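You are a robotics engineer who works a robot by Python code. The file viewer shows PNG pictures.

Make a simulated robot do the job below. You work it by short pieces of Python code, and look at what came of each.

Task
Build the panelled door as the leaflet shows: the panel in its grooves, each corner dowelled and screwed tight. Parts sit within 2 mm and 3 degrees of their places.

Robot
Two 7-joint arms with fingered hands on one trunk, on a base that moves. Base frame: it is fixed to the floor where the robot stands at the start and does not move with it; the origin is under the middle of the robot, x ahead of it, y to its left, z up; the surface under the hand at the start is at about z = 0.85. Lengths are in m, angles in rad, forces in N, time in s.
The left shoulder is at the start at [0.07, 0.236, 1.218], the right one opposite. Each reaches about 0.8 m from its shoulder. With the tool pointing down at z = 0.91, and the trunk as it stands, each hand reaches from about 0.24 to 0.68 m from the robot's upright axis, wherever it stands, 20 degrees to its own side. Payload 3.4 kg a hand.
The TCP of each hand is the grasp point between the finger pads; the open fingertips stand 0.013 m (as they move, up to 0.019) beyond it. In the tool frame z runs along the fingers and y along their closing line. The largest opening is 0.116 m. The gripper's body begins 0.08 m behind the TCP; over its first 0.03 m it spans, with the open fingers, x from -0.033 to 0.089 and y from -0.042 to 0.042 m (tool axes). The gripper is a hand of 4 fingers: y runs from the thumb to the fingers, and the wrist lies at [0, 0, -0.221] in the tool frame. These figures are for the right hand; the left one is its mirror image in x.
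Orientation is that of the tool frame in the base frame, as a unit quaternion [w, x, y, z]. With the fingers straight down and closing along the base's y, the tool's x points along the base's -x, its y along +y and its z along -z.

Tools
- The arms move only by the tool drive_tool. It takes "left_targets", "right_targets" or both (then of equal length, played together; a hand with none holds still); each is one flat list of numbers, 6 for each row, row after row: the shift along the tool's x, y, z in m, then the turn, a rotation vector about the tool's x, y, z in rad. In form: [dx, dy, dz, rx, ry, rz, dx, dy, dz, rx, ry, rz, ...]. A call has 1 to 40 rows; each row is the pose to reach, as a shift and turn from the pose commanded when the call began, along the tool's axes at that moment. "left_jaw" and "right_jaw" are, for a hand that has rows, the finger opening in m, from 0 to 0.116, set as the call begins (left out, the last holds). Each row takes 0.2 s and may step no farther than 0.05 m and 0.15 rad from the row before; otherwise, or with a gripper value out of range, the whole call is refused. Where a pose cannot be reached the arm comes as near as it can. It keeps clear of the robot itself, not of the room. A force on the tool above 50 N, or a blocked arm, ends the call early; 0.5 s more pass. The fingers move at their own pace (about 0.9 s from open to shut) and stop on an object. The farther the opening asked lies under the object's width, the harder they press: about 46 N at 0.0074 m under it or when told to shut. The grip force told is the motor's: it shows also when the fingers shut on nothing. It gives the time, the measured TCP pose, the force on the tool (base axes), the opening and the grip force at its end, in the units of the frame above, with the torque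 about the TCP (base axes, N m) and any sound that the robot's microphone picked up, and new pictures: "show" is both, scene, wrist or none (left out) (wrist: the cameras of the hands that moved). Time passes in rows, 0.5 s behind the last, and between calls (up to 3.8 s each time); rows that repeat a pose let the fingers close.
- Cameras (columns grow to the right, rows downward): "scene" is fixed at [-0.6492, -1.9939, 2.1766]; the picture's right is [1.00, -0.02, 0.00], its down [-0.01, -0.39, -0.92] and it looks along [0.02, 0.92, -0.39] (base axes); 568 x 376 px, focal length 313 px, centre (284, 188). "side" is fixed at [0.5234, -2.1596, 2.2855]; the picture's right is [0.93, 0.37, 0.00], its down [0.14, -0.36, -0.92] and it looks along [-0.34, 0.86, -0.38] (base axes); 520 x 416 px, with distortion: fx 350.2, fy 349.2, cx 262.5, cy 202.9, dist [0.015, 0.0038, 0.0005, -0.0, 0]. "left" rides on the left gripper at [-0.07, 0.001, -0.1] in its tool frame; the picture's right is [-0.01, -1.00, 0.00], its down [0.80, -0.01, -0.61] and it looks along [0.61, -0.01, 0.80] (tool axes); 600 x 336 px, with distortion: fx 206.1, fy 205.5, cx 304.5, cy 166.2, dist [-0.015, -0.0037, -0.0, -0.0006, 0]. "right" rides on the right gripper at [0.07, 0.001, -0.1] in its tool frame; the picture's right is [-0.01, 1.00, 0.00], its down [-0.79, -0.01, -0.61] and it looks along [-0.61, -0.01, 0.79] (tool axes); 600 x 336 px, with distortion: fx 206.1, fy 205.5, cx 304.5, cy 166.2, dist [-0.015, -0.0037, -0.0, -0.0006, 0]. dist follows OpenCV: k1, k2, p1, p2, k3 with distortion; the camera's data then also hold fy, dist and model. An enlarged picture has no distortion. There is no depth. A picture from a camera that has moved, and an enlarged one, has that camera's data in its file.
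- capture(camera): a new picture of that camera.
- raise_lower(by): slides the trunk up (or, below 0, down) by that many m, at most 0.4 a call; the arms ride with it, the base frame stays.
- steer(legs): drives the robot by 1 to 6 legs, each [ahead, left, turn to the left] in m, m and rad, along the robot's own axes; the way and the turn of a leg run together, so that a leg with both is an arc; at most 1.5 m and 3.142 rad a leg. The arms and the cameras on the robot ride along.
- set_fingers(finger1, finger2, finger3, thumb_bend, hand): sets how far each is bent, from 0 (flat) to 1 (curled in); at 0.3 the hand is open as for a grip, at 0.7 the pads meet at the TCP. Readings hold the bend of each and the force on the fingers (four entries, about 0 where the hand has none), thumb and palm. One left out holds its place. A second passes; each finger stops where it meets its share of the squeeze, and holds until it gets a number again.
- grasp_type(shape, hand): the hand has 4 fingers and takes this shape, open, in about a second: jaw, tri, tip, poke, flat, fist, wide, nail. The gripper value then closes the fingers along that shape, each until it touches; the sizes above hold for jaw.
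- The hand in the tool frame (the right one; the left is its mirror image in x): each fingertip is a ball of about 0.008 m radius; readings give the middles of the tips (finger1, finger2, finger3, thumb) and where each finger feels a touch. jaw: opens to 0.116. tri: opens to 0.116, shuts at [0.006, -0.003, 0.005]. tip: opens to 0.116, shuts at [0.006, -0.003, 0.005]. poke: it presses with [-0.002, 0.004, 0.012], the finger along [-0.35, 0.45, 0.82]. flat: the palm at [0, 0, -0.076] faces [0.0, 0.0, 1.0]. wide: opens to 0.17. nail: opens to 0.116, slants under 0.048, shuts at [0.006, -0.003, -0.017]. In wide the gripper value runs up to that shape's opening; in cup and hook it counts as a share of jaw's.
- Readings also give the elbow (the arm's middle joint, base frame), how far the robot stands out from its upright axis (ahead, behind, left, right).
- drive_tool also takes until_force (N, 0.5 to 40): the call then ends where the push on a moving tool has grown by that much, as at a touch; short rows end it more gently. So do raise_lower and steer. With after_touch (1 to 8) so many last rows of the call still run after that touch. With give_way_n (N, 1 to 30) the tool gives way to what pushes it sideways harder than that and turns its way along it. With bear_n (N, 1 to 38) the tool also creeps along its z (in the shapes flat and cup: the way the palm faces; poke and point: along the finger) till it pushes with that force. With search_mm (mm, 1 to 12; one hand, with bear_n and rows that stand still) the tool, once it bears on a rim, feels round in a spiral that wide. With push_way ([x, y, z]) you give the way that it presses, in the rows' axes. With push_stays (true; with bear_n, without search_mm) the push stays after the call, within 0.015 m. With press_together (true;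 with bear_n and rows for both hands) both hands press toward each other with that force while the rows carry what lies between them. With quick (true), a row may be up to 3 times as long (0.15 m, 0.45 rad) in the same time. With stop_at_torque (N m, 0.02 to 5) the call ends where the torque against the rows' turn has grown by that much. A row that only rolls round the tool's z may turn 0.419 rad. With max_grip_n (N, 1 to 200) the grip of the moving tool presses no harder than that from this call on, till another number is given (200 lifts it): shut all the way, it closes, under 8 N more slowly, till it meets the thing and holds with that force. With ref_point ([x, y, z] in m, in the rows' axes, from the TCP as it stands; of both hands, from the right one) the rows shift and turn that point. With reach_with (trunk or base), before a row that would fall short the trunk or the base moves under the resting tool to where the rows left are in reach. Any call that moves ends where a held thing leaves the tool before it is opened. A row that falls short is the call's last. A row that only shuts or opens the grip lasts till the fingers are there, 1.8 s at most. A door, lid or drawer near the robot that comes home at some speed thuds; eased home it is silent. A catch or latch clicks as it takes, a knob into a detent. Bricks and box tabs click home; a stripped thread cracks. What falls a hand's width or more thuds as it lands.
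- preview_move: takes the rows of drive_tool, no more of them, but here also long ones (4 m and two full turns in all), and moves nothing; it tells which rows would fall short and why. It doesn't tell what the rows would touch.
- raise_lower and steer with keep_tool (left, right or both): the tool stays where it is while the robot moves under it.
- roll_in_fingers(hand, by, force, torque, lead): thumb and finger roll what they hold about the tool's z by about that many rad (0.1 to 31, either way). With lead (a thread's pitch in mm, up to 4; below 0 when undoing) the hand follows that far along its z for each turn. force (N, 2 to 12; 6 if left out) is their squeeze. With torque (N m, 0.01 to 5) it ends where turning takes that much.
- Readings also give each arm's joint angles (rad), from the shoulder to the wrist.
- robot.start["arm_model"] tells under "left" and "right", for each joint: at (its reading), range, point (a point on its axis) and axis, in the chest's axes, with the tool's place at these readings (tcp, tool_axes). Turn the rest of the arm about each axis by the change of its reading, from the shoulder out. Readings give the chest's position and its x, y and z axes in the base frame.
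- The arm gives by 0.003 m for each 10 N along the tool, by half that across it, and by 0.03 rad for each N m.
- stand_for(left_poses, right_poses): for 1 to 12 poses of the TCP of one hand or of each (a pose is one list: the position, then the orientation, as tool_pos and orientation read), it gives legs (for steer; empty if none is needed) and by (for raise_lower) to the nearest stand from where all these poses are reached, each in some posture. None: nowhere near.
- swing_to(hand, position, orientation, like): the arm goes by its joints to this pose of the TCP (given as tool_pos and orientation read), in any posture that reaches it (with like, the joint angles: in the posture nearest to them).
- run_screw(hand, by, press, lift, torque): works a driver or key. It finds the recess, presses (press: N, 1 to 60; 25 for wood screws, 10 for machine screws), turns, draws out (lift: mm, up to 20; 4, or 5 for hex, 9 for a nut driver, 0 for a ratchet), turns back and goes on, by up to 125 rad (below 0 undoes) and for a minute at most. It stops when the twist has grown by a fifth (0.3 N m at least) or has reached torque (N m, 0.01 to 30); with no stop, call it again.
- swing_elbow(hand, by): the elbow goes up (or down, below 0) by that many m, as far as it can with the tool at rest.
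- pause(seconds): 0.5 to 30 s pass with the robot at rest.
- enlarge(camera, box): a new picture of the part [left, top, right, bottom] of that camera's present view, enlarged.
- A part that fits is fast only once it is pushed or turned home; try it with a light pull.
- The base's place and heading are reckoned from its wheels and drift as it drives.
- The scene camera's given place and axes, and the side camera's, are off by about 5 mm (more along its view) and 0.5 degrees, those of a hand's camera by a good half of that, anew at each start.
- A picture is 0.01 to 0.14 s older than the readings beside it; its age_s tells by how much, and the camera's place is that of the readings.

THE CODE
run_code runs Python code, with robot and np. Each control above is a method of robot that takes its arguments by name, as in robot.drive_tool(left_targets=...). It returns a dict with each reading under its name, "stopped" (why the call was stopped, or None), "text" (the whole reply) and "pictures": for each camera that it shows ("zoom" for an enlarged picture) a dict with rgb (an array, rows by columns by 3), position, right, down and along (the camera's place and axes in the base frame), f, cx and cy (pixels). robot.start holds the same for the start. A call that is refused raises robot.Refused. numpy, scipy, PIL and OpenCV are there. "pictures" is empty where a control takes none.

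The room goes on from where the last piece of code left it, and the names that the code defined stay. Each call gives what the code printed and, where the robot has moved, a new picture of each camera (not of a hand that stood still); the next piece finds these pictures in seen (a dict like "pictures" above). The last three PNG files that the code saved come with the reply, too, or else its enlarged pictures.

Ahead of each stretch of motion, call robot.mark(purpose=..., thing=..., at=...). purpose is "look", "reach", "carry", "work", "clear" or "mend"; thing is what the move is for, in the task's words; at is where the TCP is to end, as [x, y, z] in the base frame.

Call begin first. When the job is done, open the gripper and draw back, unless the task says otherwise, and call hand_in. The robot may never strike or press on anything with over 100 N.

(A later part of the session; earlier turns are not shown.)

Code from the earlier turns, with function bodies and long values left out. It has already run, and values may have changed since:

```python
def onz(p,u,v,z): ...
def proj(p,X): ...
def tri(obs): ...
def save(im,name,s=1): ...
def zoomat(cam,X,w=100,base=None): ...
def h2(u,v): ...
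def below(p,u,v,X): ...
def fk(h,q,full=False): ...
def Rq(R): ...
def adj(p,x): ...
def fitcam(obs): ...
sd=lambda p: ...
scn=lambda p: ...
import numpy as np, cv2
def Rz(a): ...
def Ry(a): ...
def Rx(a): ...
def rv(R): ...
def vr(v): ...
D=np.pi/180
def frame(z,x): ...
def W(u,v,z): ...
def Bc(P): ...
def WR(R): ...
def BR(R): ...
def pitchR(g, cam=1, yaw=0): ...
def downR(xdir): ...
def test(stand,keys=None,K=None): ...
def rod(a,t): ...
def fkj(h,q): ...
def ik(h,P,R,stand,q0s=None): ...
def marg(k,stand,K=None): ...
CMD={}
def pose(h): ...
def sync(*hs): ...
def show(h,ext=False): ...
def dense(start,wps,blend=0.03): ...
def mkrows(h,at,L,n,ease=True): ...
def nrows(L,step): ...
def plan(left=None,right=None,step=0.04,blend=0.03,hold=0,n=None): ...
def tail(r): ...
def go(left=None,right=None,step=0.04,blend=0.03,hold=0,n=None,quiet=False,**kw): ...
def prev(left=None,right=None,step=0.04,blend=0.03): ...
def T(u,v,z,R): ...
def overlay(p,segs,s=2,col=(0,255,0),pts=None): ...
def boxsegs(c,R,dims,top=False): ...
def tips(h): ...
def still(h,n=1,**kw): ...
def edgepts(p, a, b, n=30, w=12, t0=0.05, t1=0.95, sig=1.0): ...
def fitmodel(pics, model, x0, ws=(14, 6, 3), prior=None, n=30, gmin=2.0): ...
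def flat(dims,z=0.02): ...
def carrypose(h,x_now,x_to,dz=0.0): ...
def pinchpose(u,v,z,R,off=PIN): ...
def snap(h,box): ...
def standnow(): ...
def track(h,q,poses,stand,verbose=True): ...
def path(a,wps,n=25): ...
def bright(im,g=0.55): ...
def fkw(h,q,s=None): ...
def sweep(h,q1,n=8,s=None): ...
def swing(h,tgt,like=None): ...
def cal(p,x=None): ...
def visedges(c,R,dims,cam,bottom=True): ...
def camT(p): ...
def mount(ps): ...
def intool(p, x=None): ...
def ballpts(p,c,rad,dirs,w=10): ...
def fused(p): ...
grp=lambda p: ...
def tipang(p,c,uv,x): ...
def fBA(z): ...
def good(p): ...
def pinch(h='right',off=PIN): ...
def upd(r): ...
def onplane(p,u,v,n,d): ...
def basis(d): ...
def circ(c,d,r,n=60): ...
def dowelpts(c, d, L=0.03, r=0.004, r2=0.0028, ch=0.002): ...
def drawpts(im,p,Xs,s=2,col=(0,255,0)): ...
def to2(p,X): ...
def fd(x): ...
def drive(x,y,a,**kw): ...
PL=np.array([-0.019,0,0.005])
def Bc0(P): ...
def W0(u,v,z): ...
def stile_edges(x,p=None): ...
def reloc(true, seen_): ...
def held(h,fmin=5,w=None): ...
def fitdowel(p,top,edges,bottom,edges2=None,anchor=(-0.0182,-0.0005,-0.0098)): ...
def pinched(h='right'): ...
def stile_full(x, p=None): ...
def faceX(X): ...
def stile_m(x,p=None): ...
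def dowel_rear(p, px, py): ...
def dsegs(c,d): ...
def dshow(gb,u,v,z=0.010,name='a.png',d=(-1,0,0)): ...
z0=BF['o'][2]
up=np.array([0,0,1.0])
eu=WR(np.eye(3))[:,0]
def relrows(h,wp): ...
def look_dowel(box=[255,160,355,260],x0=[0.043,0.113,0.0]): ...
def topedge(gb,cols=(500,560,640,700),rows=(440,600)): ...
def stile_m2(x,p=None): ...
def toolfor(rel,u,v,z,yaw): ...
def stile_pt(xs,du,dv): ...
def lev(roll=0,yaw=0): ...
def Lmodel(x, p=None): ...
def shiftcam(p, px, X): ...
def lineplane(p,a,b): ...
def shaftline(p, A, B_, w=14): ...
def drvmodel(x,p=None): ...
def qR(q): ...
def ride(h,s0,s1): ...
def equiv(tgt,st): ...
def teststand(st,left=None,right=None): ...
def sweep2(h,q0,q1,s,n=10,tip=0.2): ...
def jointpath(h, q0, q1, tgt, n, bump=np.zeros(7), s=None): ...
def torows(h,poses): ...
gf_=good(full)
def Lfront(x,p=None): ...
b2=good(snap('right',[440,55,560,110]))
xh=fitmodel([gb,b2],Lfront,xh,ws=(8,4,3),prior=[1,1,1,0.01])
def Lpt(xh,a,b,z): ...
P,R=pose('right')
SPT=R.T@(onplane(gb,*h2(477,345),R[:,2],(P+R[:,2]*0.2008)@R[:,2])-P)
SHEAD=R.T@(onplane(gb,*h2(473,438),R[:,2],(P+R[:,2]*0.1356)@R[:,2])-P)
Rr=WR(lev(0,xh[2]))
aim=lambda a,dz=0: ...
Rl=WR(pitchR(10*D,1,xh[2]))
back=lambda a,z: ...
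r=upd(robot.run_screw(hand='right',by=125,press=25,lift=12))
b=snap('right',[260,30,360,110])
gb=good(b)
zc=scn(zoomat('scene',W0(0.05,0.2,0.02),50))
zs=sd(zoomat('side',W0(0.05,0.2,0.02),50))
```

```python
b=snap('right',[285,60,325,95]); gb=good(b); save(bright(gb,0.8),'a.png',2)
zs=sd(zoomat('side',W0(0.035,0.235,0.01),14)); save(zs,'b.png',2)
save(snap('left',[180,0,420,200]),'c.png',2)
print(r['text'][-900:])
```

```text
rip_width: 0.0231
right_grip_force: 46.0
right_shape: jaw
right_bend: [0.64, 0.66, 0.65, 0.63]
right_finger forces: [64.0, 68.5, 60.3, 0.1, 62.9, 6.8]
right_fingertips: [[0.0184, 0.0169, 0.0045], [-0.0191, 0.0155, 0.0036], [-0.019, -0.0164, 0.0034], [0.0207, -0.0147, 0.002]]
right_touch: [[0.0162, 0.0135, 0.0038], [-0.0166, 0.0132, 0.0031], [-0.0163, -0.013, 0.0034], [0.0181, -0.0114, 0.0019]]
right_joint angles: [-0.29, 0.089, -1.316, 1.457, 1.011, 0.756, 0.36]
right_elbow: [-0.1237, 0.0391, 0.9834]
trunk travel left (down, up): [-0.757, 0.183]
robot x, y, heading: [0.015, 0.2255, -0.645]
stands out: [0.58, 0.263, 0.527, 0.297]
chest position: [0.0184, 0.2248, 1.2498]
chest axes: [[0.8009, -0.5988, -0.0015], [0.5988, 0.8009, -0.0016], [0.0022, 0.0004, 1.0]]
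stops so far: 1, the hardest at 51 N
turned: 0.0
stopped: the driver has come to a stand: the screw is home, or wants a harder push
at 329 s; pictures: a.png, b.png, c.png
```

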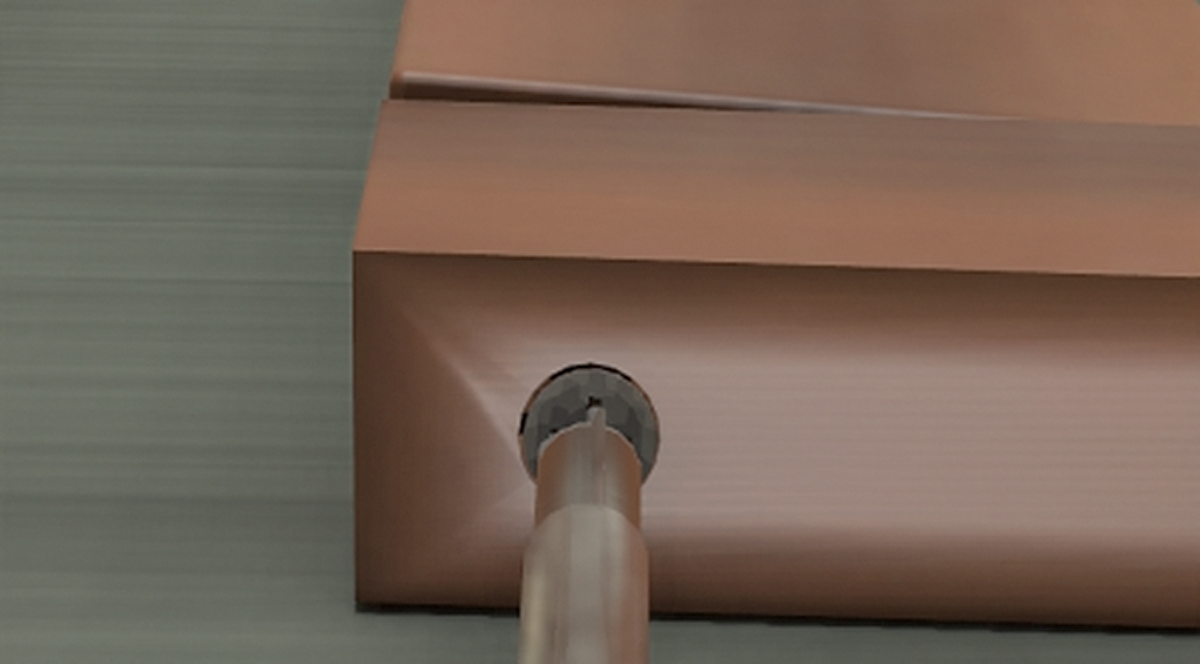

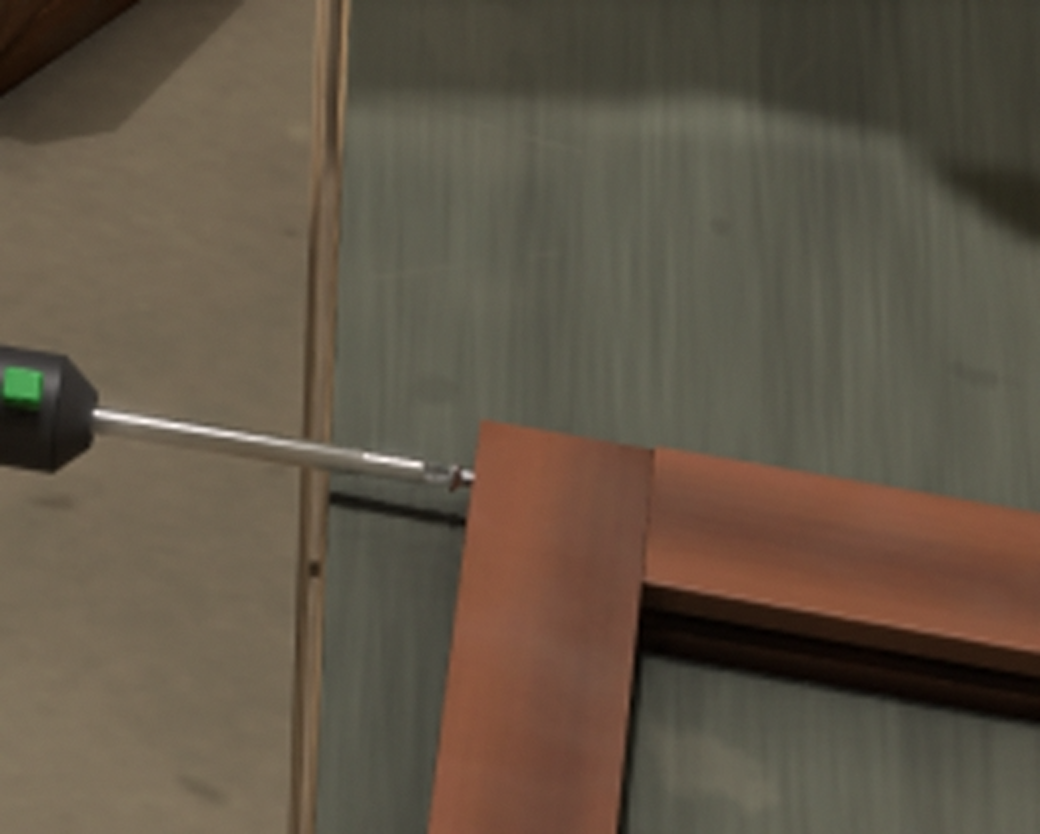

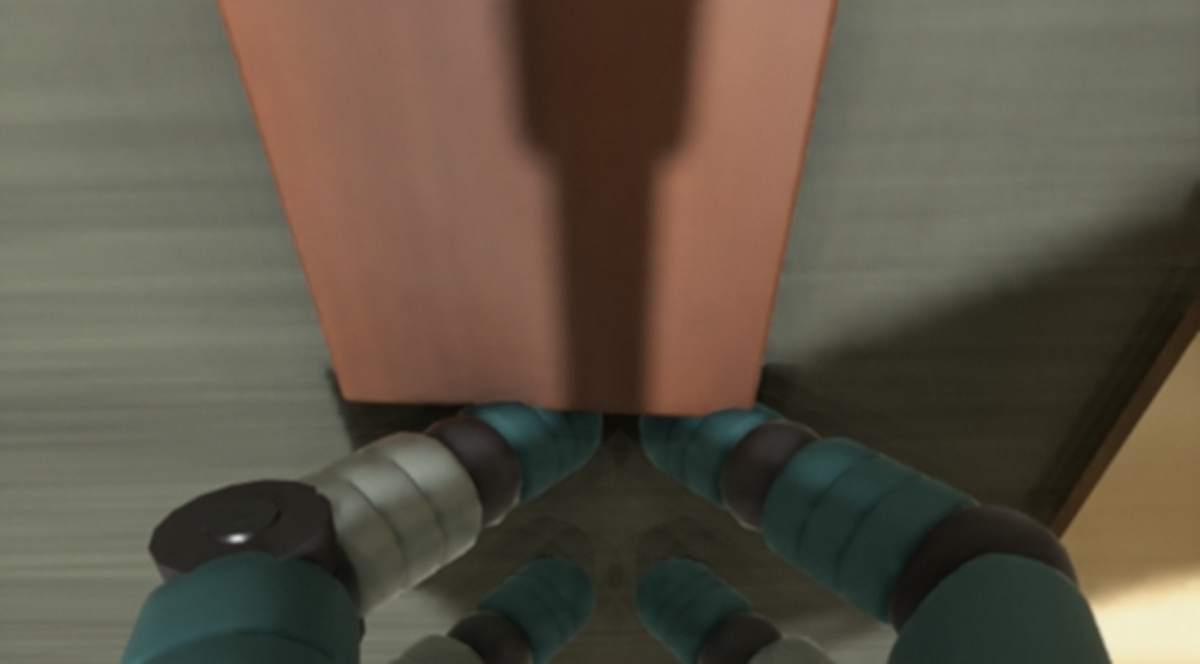

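```python
r=upd(robot.pause(seconds=0.5)); sync(); show('right'); show('left',1)
b=snap('right',[285,60,325,95]); gb=good(b); P,R=pose('right')
gw=good(snap('right',[260,30,360,110])); gw2=good(snap('right',[470,50,600,125]))
xh=fitmodel([gw,gw2],lambda x,p=None:[Lfront(x)[i] for i in (0,1,2,3,7)],xh,ws=(14,8,4,3),prior=[1,1,1,0.01])
print('bit seat',Bc(P+R@SHEAD),'face',Bc(Lpt(xh,0,0,0.01)))
save(overlay(gb,Lfront(xh),2,pts=[P+R@SHEAD,Lpt(xh,0,0,0.01),Lpt(xh,-0.004,0,0.01)]),'a.png')
zc=scn(zoomat('scene',W0(0.025,0.235,0.01),12)); save(zc,'b.png',2)
save(overlay(gw,Lfront(xh),2),'c.png')
```

```text
right B [-0.1093  0.2519  0.0061] z [ 0.997 -0.079 -0.003] x [0.006 0.034 0.999] F [-6.2 -0.3 -3.7] T [-0.22 -0.01 -0.12] w 0.0231 gf 45.9 q [-0.29  0.09 -1.32  1.46  1.01  0.75  0.36]
left B [0.2742 0.2149 0.0196] z [ 0.169 -0.01  -0.986] x [ 0.984 -0.062  0.169] F [ 8.8 -0.3  4.1] T [ 0.05  0.09 -0.04] w 0.0117 gf 1.0 q [ 1.28  1.08 -1.6   1.41  1.32 -1.18 -0.5 ]
   tips [[-0.019, 0.01, 0.0039], [0.0189, 0.0117, 0.0036], [0.0194, -0.0118, 0.0044], [-0.0171, -0.0125, 0.0035]] bend [0.69, 0.68, 0.68, 0.66] ff [3.1, 0.0, 0.0, 0.0, 6.1, 0.0]
fit [ 0.0305  0.24   -0.0815  0.0016] n 71 inl 57 med 0.2
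bit seat [0.0259 0.2405 0.0136] face [0.0305 0.24   0.0116]
at 330 s; pictures: scene, side, a.png, b.png, c.png
```

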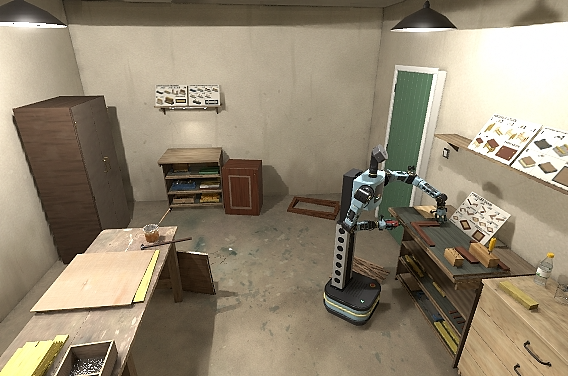

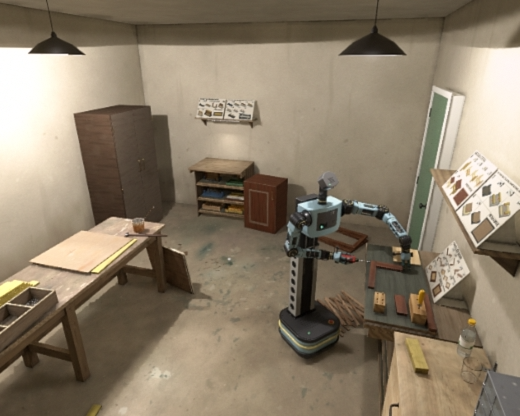

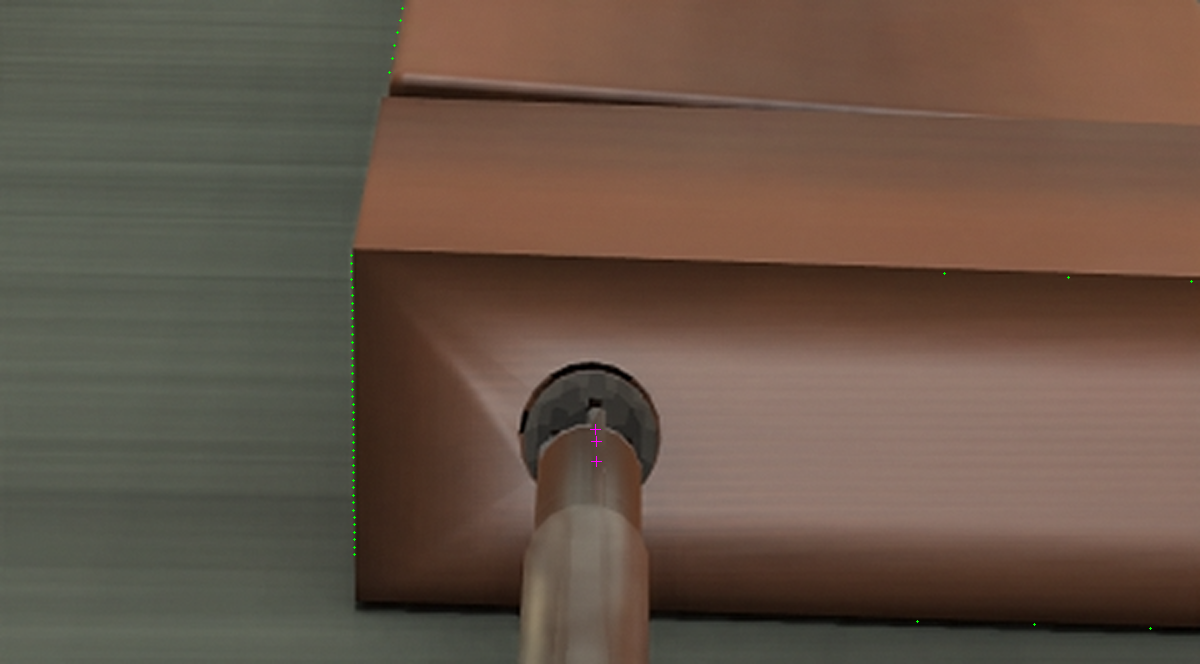

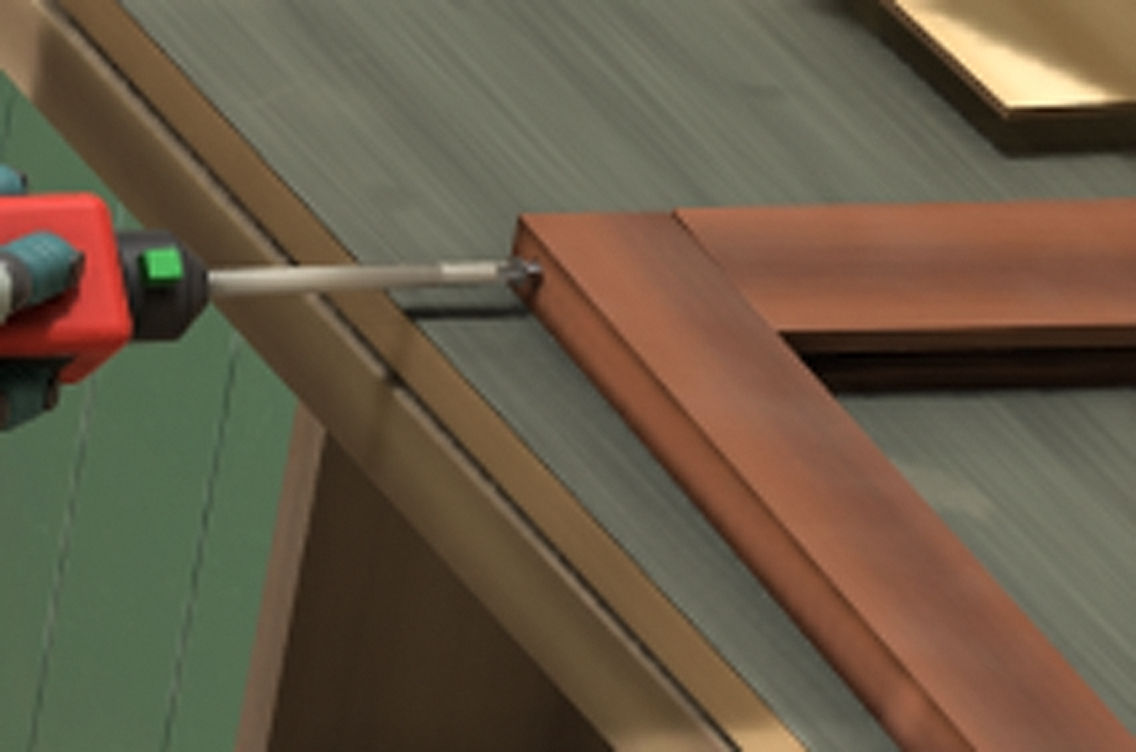

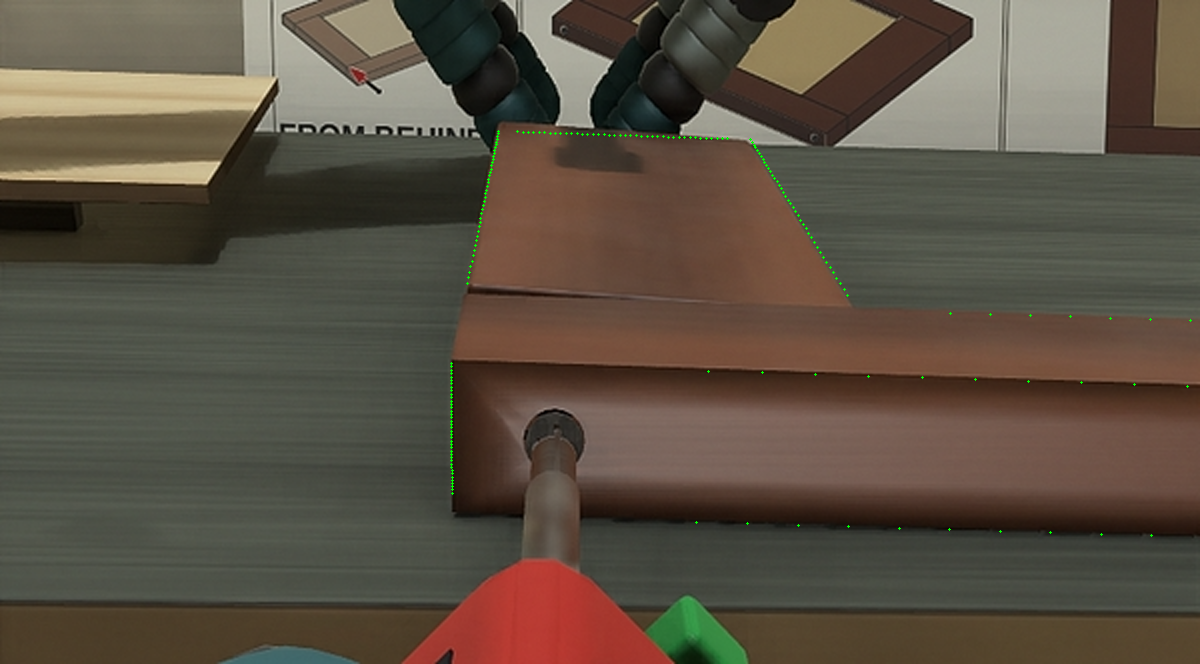

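```python
sync(); Rr=WR(lev(0,-0.08))
P,R=pose('right'); ax=Rr[:,2]; head0=P+R@SHEAD
tgt=(head0-0.0125*ax-0.002*up-Rr@SHEAD,Rr)
r=go(right=[(head0-0.004*ax-0.0015*up-Rr@SHEAD,Rr),tgt],step=0.004,blend=0.002,hold=1); show('left',1)
b=snap('right',[285,60,325,95]); gb=good(b); P,R=pose('right')
gw=good(snap('right',[260,30,360,110])); gw2=good(snap('right',[470,50,600,125]))
xh=fitmodel([gw,gw2],lambda x,p=None:[Lfront(x)[i] for i in (0,1,2,3,7)],xh-[0.004,0,0,0],ws=(14,8,4,3),prior=[1,1,1,0.01])
print('bit seat',Bc(P+R@SHEAD),'face',Bc(Lpt(xh,0,0,0.01)))
save(overlay(gb,Lfront(xh),2,pts=[P+R@SHEAD,Lpt(xh,0,0,0.01),Lpt(xh,-0.004,0,0.01)]),'a.png')
zc=scn(zoomat('scene',W0(0.025,0.235,0.01),12)); save(zc,'b.png',2)
zs=sd(zoomat('side',W0(0.035,0.235,0.01),14)); save(zs,'c.png',2)
```

```text
right B [-0.1225  0.2531  0.0032] z [ 0.997 -0.072  0.   ] x [-0.    -0.004  1.   ] F [ 0.3 -0.2 -1.6] T [-0.03 -0.04  0.01] w 0.0231 gf 45.7 q [-0.3   0.12 -1.33  1.46  1.    0.78  0.41]
   err mm [-0.8 -0.2 -0.5] rot [ 0.004 -0.     0.008]
stopped: None | right joints allow a turn about the tool's z of: [2.618, -1.92] | stops so far: 1, the hardest at 51 N
left B [0.2731 0.215  0.0177] z [ 0.167 -0.01  -0.986] x [ 0.984 -0.06   0.167] F [0.8 0.  0.5] T [ 0.    0.03 -0.03] w 0.012 gf 0.5 q [ 1.27  1.08 -1.6   1.41  1.31 -1.18 -0.49]
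   tips [[-0.019, 0.0121, 0.0047], [0.0189, 0.0117, 0.0036], [0.0194, -0.0118, 0.0044], [-0.0189, -0.0132, 0.0037]] bend [0.67, 0.68, 0.68, 0.66] ff [0.1, 0.0, 0.1, 0.1, 0.7, 0.0]
fit [ 0.0251  0.2395 -0.0693  0.0019] n 71 inl 65 med 0.12
bit seat [0.0127 0.2424 0.0111] face [0.0251 0.2395 0.0119]
at 332 s; pictures: scene, right, side, a.png, b.png, c.png
```

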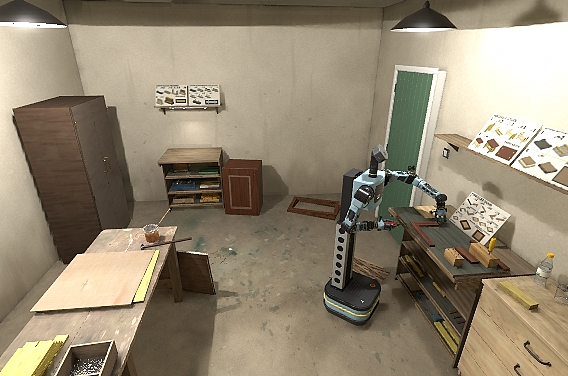

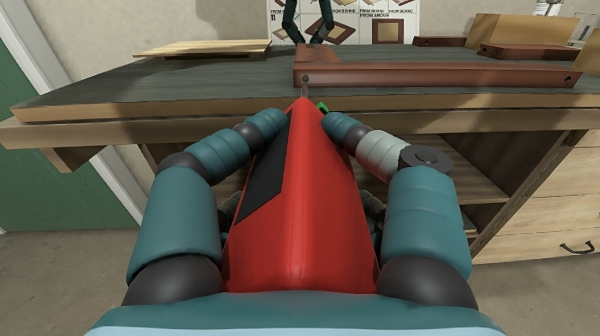

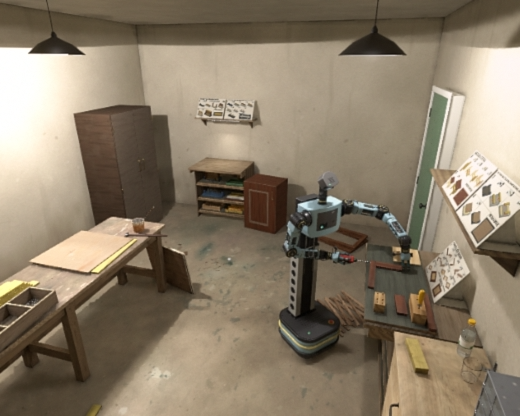

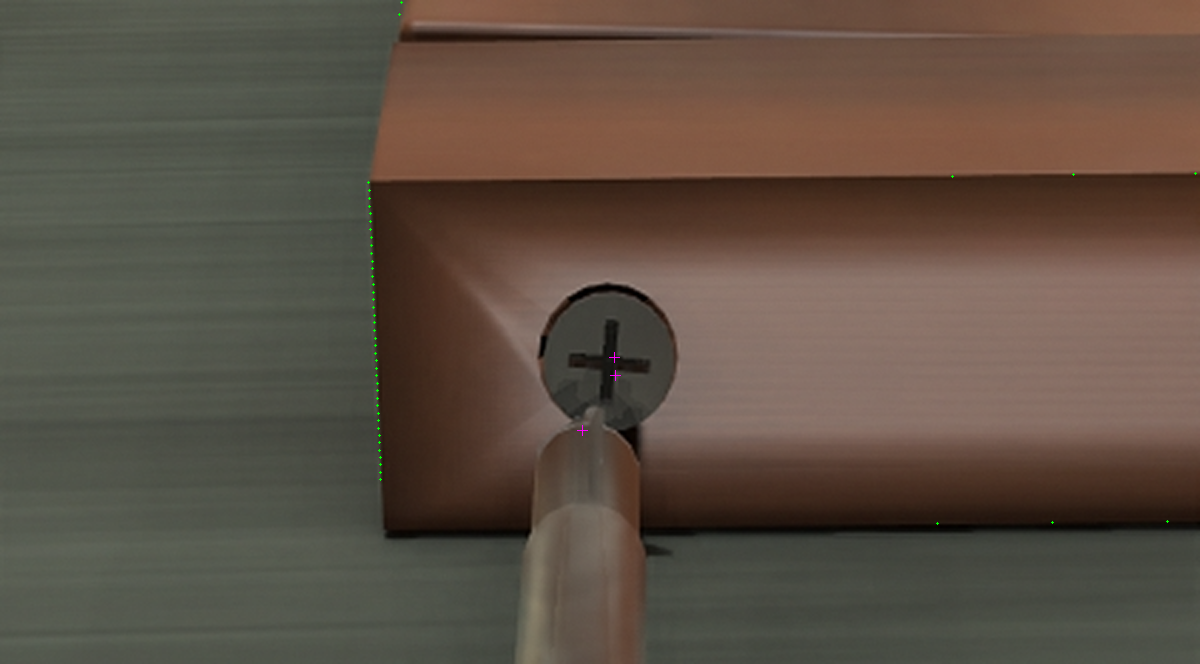

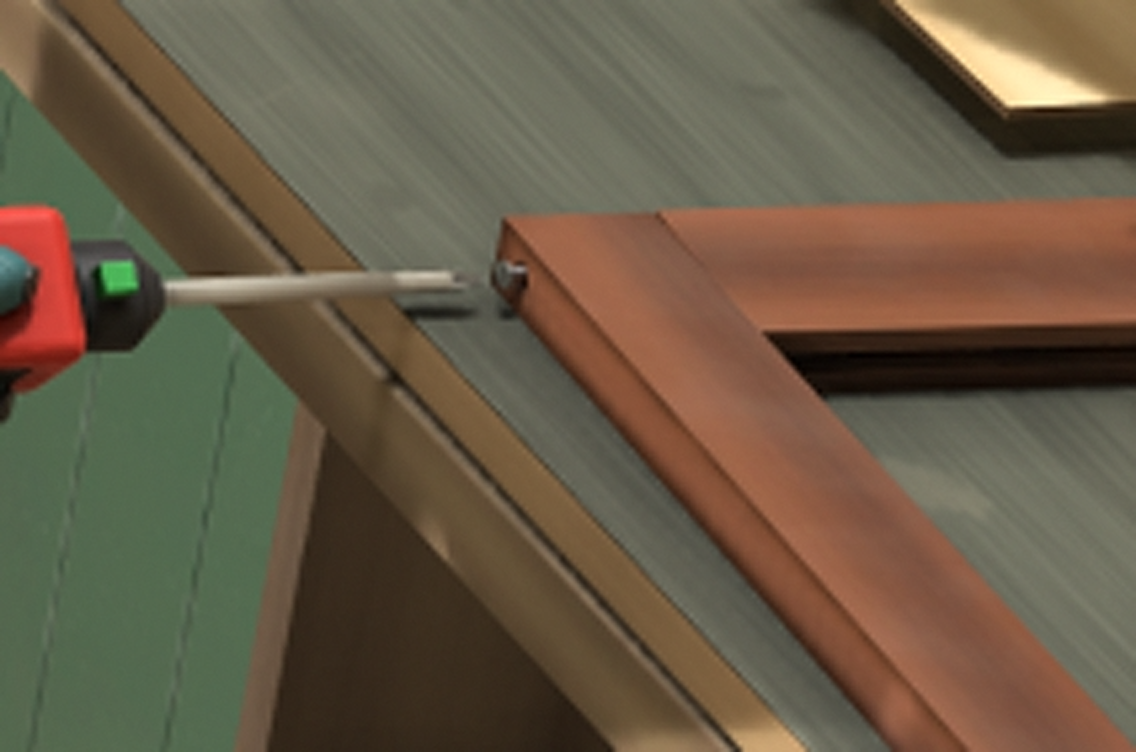

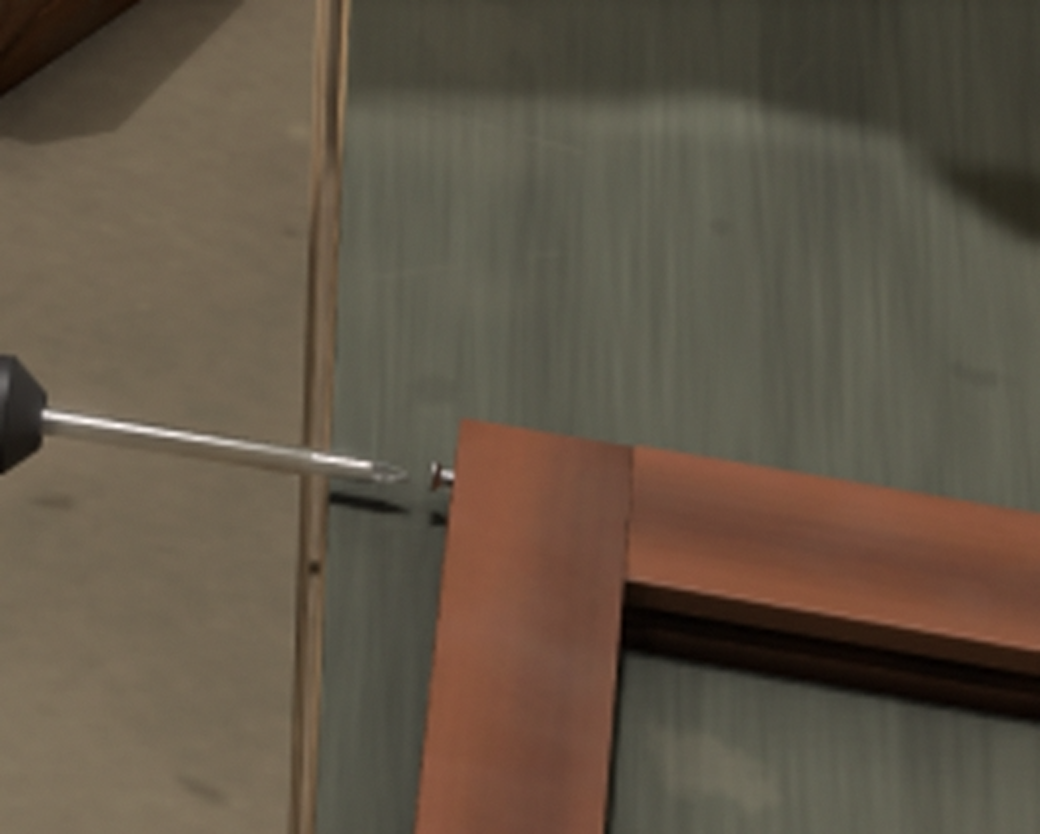

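```python
Rl=WR(pitchR(10*D,1,xh[2])); back=lambda a,z,b=-0.007: (Lpt(xh,0.22+0.008+a,b,z)-Rl@PL,Rl)
robot.mark(purpose='mend',thing='press the first rail flat',at=list(back(-0.024,0.027)[0]))
r=go(left=[back(0.005,0.012),back(0.004,0.036),back(-0.022,0.036)],step=0.012,blend=0.008)
sync('left'); r=upd(robot.drive_tool(left_targets=relrows('left',[(0,0,-0.003*(i+1)) for i in range(6)]),until_force=14)); sync('left'); show('left',1); print(tail(r))
b=snap('right',[285,50,345,95]); gb=good(b); save(gb,'a.png',2)
save(good(snap('right',[260,30,360,110])),'b.png',2)
```

```text
left B [0.245  0.2174 0.0429] z [ 0.179 -0.014 -0.984] x [ 0.981 -0.072  0.179] F [ 0.2 -0.7  0.3] T [-0.04 -0.01  0.01] w 0.0109 gf 0.0 q [ 1.3   1.17 -1.58  1.6   1.28 -1.24 -0.4 ]
   err mm [-2.9  0.4 -3.2] rot [-0.001 -0.006 -0.004]
stopped: None | left joints allow a turn about the tool's z of: [2.618, -3.316] | stops so far: 1, the hardest at 51 N
left B [0.2463 0.2178 0.0362] z [ 0.173 -0.009 -0.985] x [ 0.982 -0.071  0.173] F [1.4 1.6 3.5] T [ 0.05  0.08 -0.03] w 0.0115 gf 0.0 q [ 1.28  1.16 -1.58  1.58  1.28 -1.23 -0.41]
   tips [[-0.0185, 0.0142, 0.0037], [0.0191, 0.0135, 0.0051], [0.0198, -0.0137, 0.0057], [-0.0177, -0.0136, 0.0044]] bend [0.66, 0.66, 0.66, 0.66] ff [0.5, 0.0, 0.0, 0.1, 3.0, 0.0]
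left joints allow a turn about the tool's z of: [2.618, -3.316] | stops so far: 1, the hardest at 51 N | stopped in row 6 (left hand): the force on the tool changed by as much as was asked; the commanded pose now lies on the row's line, as far along as the tool got
at 335 s; pictures: scene, right, left, side, a.png, b.png
```

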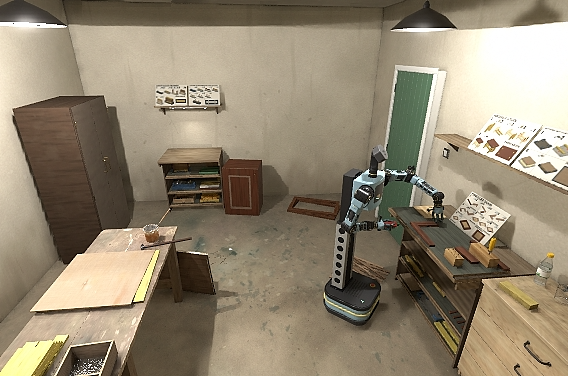

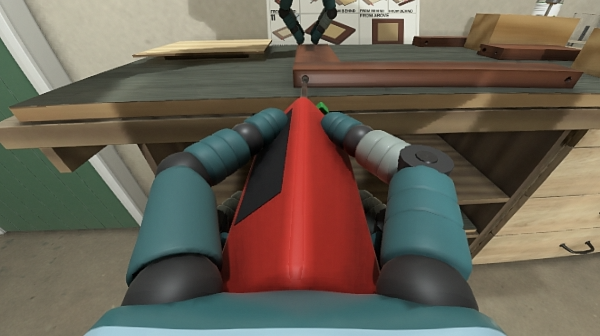

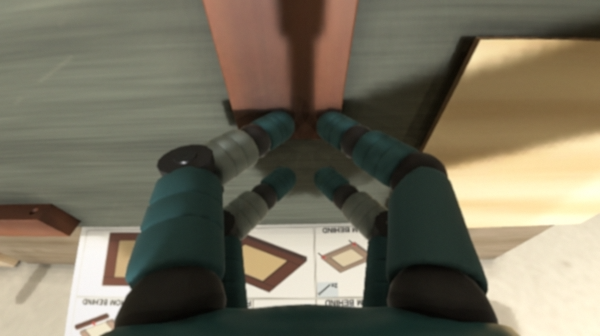

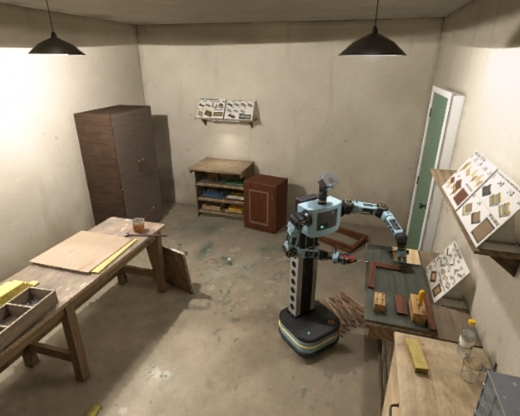

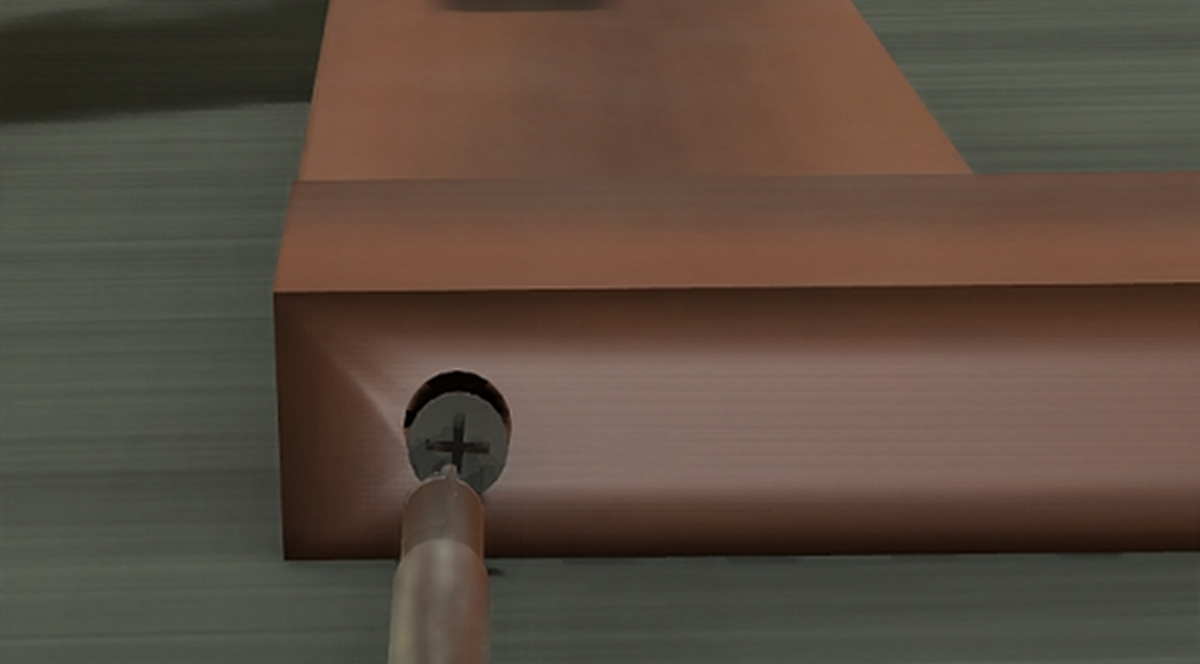

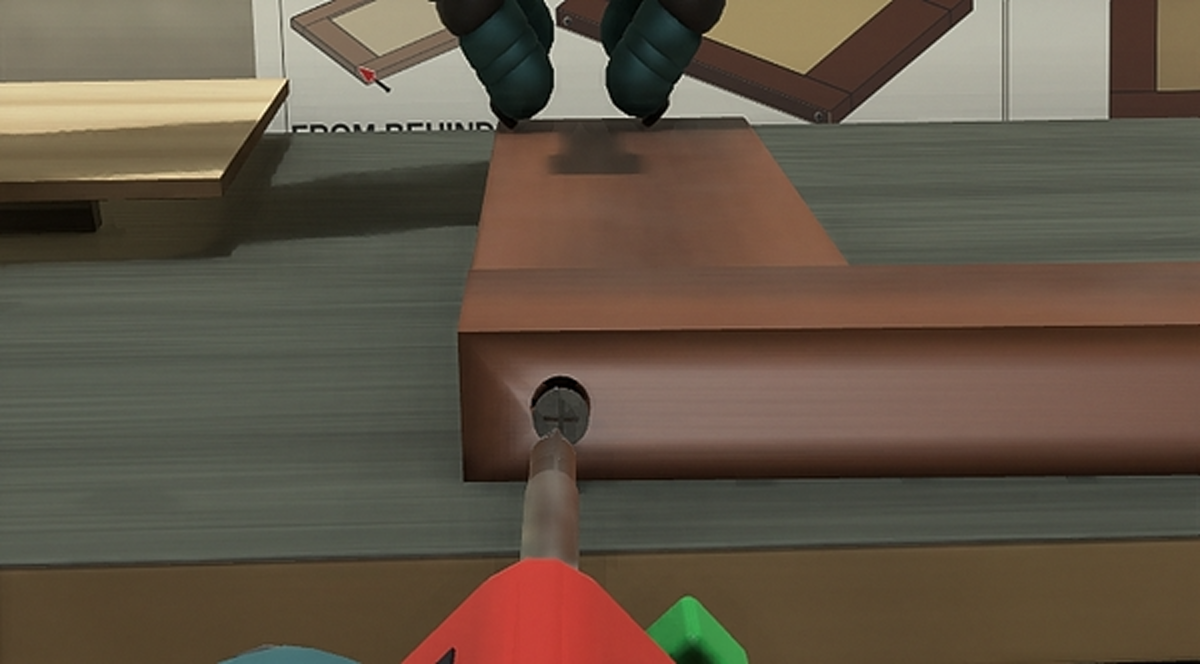

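```python
sync(); P,R=CMD['left']
robot.mark(purpose='work',thing='drive the first screw home',at=list(pose('right')[0]+0.015*eu))
r=go(left=[(P+0.006*up+0.004*eu,R),back(0.007,0.036),back(0.006,0.012),back(0.002,0.0095)],step=0.012,blend=0.008)
sync('left'); B=pinch('left',PL); tB=Bc(Lpt(xh,0.2285,-0.007,0)); print(B,tB)
r=upd(robot.drive_tool(left_targets=relrows('left',[(tB[0]-B[0],tB[1]-B[1],-0.002*(i+1)) for i in range(4)]),until_force=7)); sync('left'); show('left',1)
gw=good(snap('right',[260,30,360,110])); save(gw,'a.png',2); save(snap('left',[180,0,420,200]),'b.png',2)
```

```text
left B [0.2716 0.2151 0.0184] z [ 0.175 -0.013 -0.985] x [ 0.982 -0.07   0.175] F [ 1.5 -0.3  1.8] T [-0.   -0.01  0.  ] w 0.0121 gf 0.1 q [ 1.25  1.09 -1.56  1.43  1.29 -1.18 -0.49]
   err mm [-0.3 -0.3 -1.2] rot [-0.001 -0.002 -0.002]
stopped: None | left joints allow a turn about the tool's z of: [2.443, -3.491] | stops so far: 1, the hardest at 51 N
[0.2538 0.2164 0.0101] [0.2526 0.2167 0.0019]
left B [0.272  0.2153 0.0166] z [ 0.173 -0.013 -0.985] x [ 0.982 -0.07   0.173] F [ 0.3 -0.6  1. ] T [0.   0.01 0.01] w 0.011 gf 0.1 q [ 1.24  1.09 -1.56  1.42  1.3  -1.18 -0.49]
   tips [[-0.0189, 0.0132, 0.0053], [0.0191, 0.0135, 0.0051], [0.0198, -0.0137, 0.0057], [-0.0191, -0.0138, 0.0053]] bend [0.66, 0.66, 0.66, 0.66] ff [1.6, 0.0, 0.0, 0.0, 0.3, 0.0]
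at 339 s; pictures: scene, left, side, a.png, b.png
```

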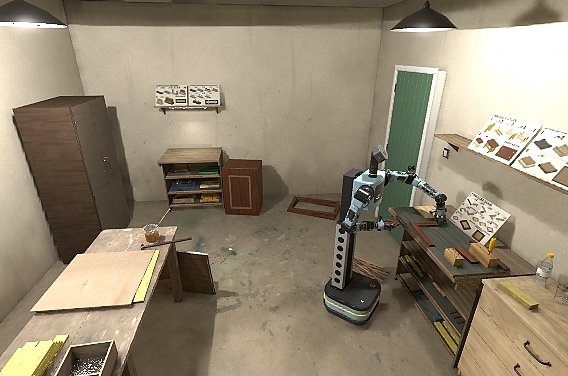

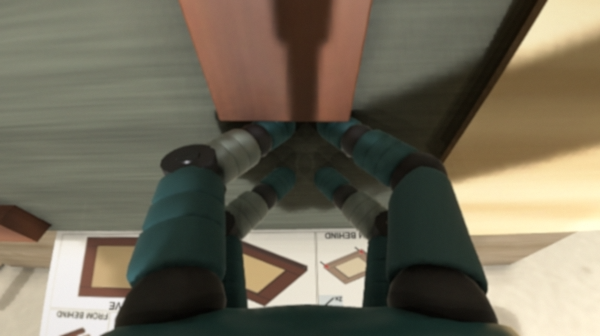

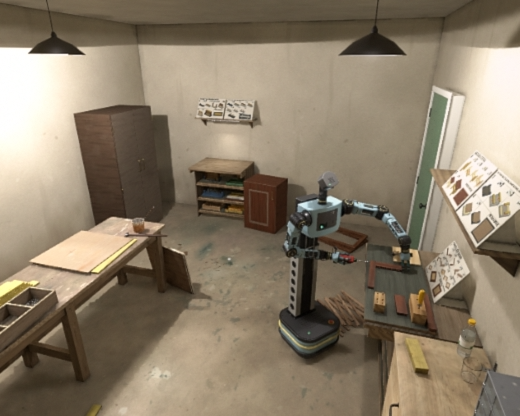

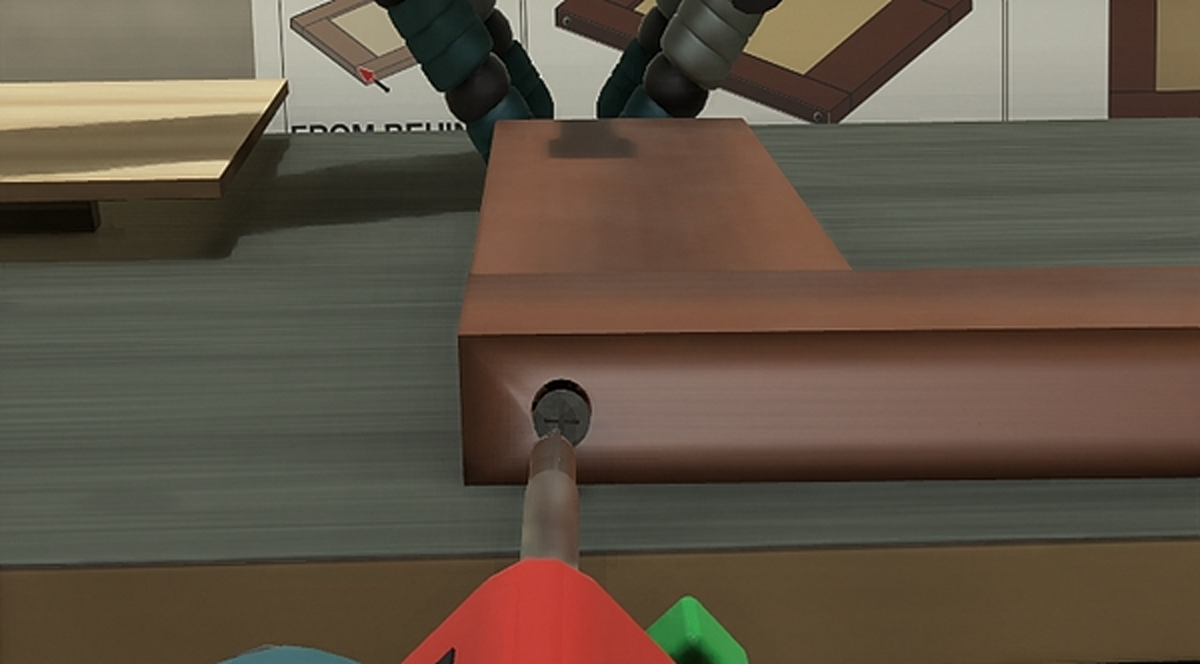

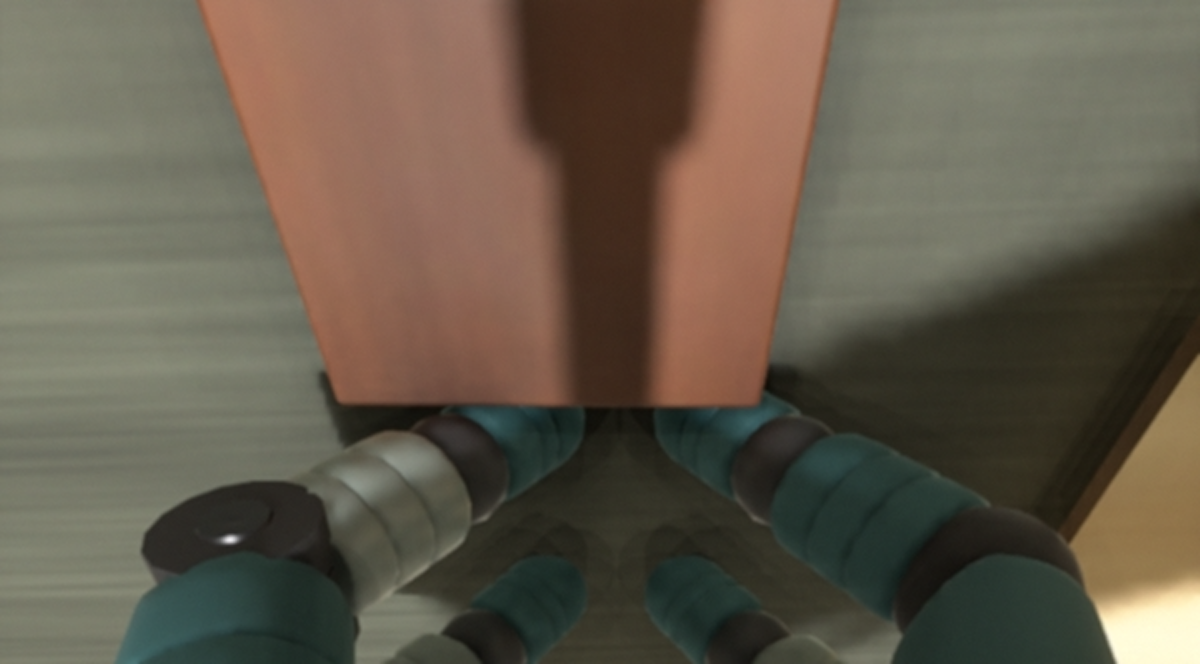

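```python
r=upd(robot.drive_tool(left_targets=relrows('left',[(0,0,-0.003)]))); sync('left'); show('left')
r=upd(robot.run_screw(hand='right',by=125,press=38,lift=10)); sync(); show('right',1); show('left',1); print(tail(r))
b=snap('right',[285,55,345,100]); gb=good(b); save(gb,'a.png',2)
zc=scn(zoomat('scene',W0(0.1,0.235,0.01),40)); save(zc,'b.png',2)
zs=sd(zoomat('side',W0(0.035,0.235,0.01),14)); save(zs,'c.png',2)
```

```text
left B [0.2704 0.2149 0.0156] z [ 0.177 -0.015 -0.984] x [ 0.982 -0.07   0.177] F [ 2.4 -0.2  7.4] T [-0.01  0.09  0.  ] w 0.0117 gf 0.1 q [ 1.24  1.09 -1.56  1.43  1.29 -1.18 -0.49]
right B [-0.1077  0.2506  0.0034] z [ 0.998 -0.066  0.01 ] x [-0.006  0.061  0.998] F [-6.2 -0.3 -4.4] T [-0.32  0.01 -0.11] w 0.0233 gf 45.9 q [-0.28  0.08 -1.31  1.43  0.98  0.75  0.37]
   tips [[0.0185, 0.0166, 0.0033], [-0.0191, 0.0155, 0.0036], [-0.019, -0.0164, 0.0034], [0.0207, -0.0147, 0.002]] bend [0.64, 0.65, 0.65, 0.62] ff [65.5, 66.3, 63.7, 0.0, 62.1, 7.4]
left B [0.2736 0.2163 0.0161] z [ 0.175 -0.011 -0.985] x [ 0.982 -0.072  0.175] F [10.   2.2  8.8] T [ 0.1   0.16 -0.08] w 0.0117 gf 0.0 q [ 1.24  1.09 -1.56  1.42  1.29 -1.18 -0.5 ]
   tips [[-0.0182, 0.0139, 0.0042], [0.019, 0.0132, 0.0043], [0.0193, -0.0139, 0.0043], [-0.0189, -0.0126, 0.0034]] bend [0.67, 0.67, 0.66, 0.66] ff [4.3, 0.1, 0.1, 0.0, 12.1, 0.0]
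heard: click | stops so far: 1, the hardest at 51 N | turned: 0.0 | stopped: the twist has grown
at 358 s; pictures: scene, right, side, a.png, b.png, c.png
```

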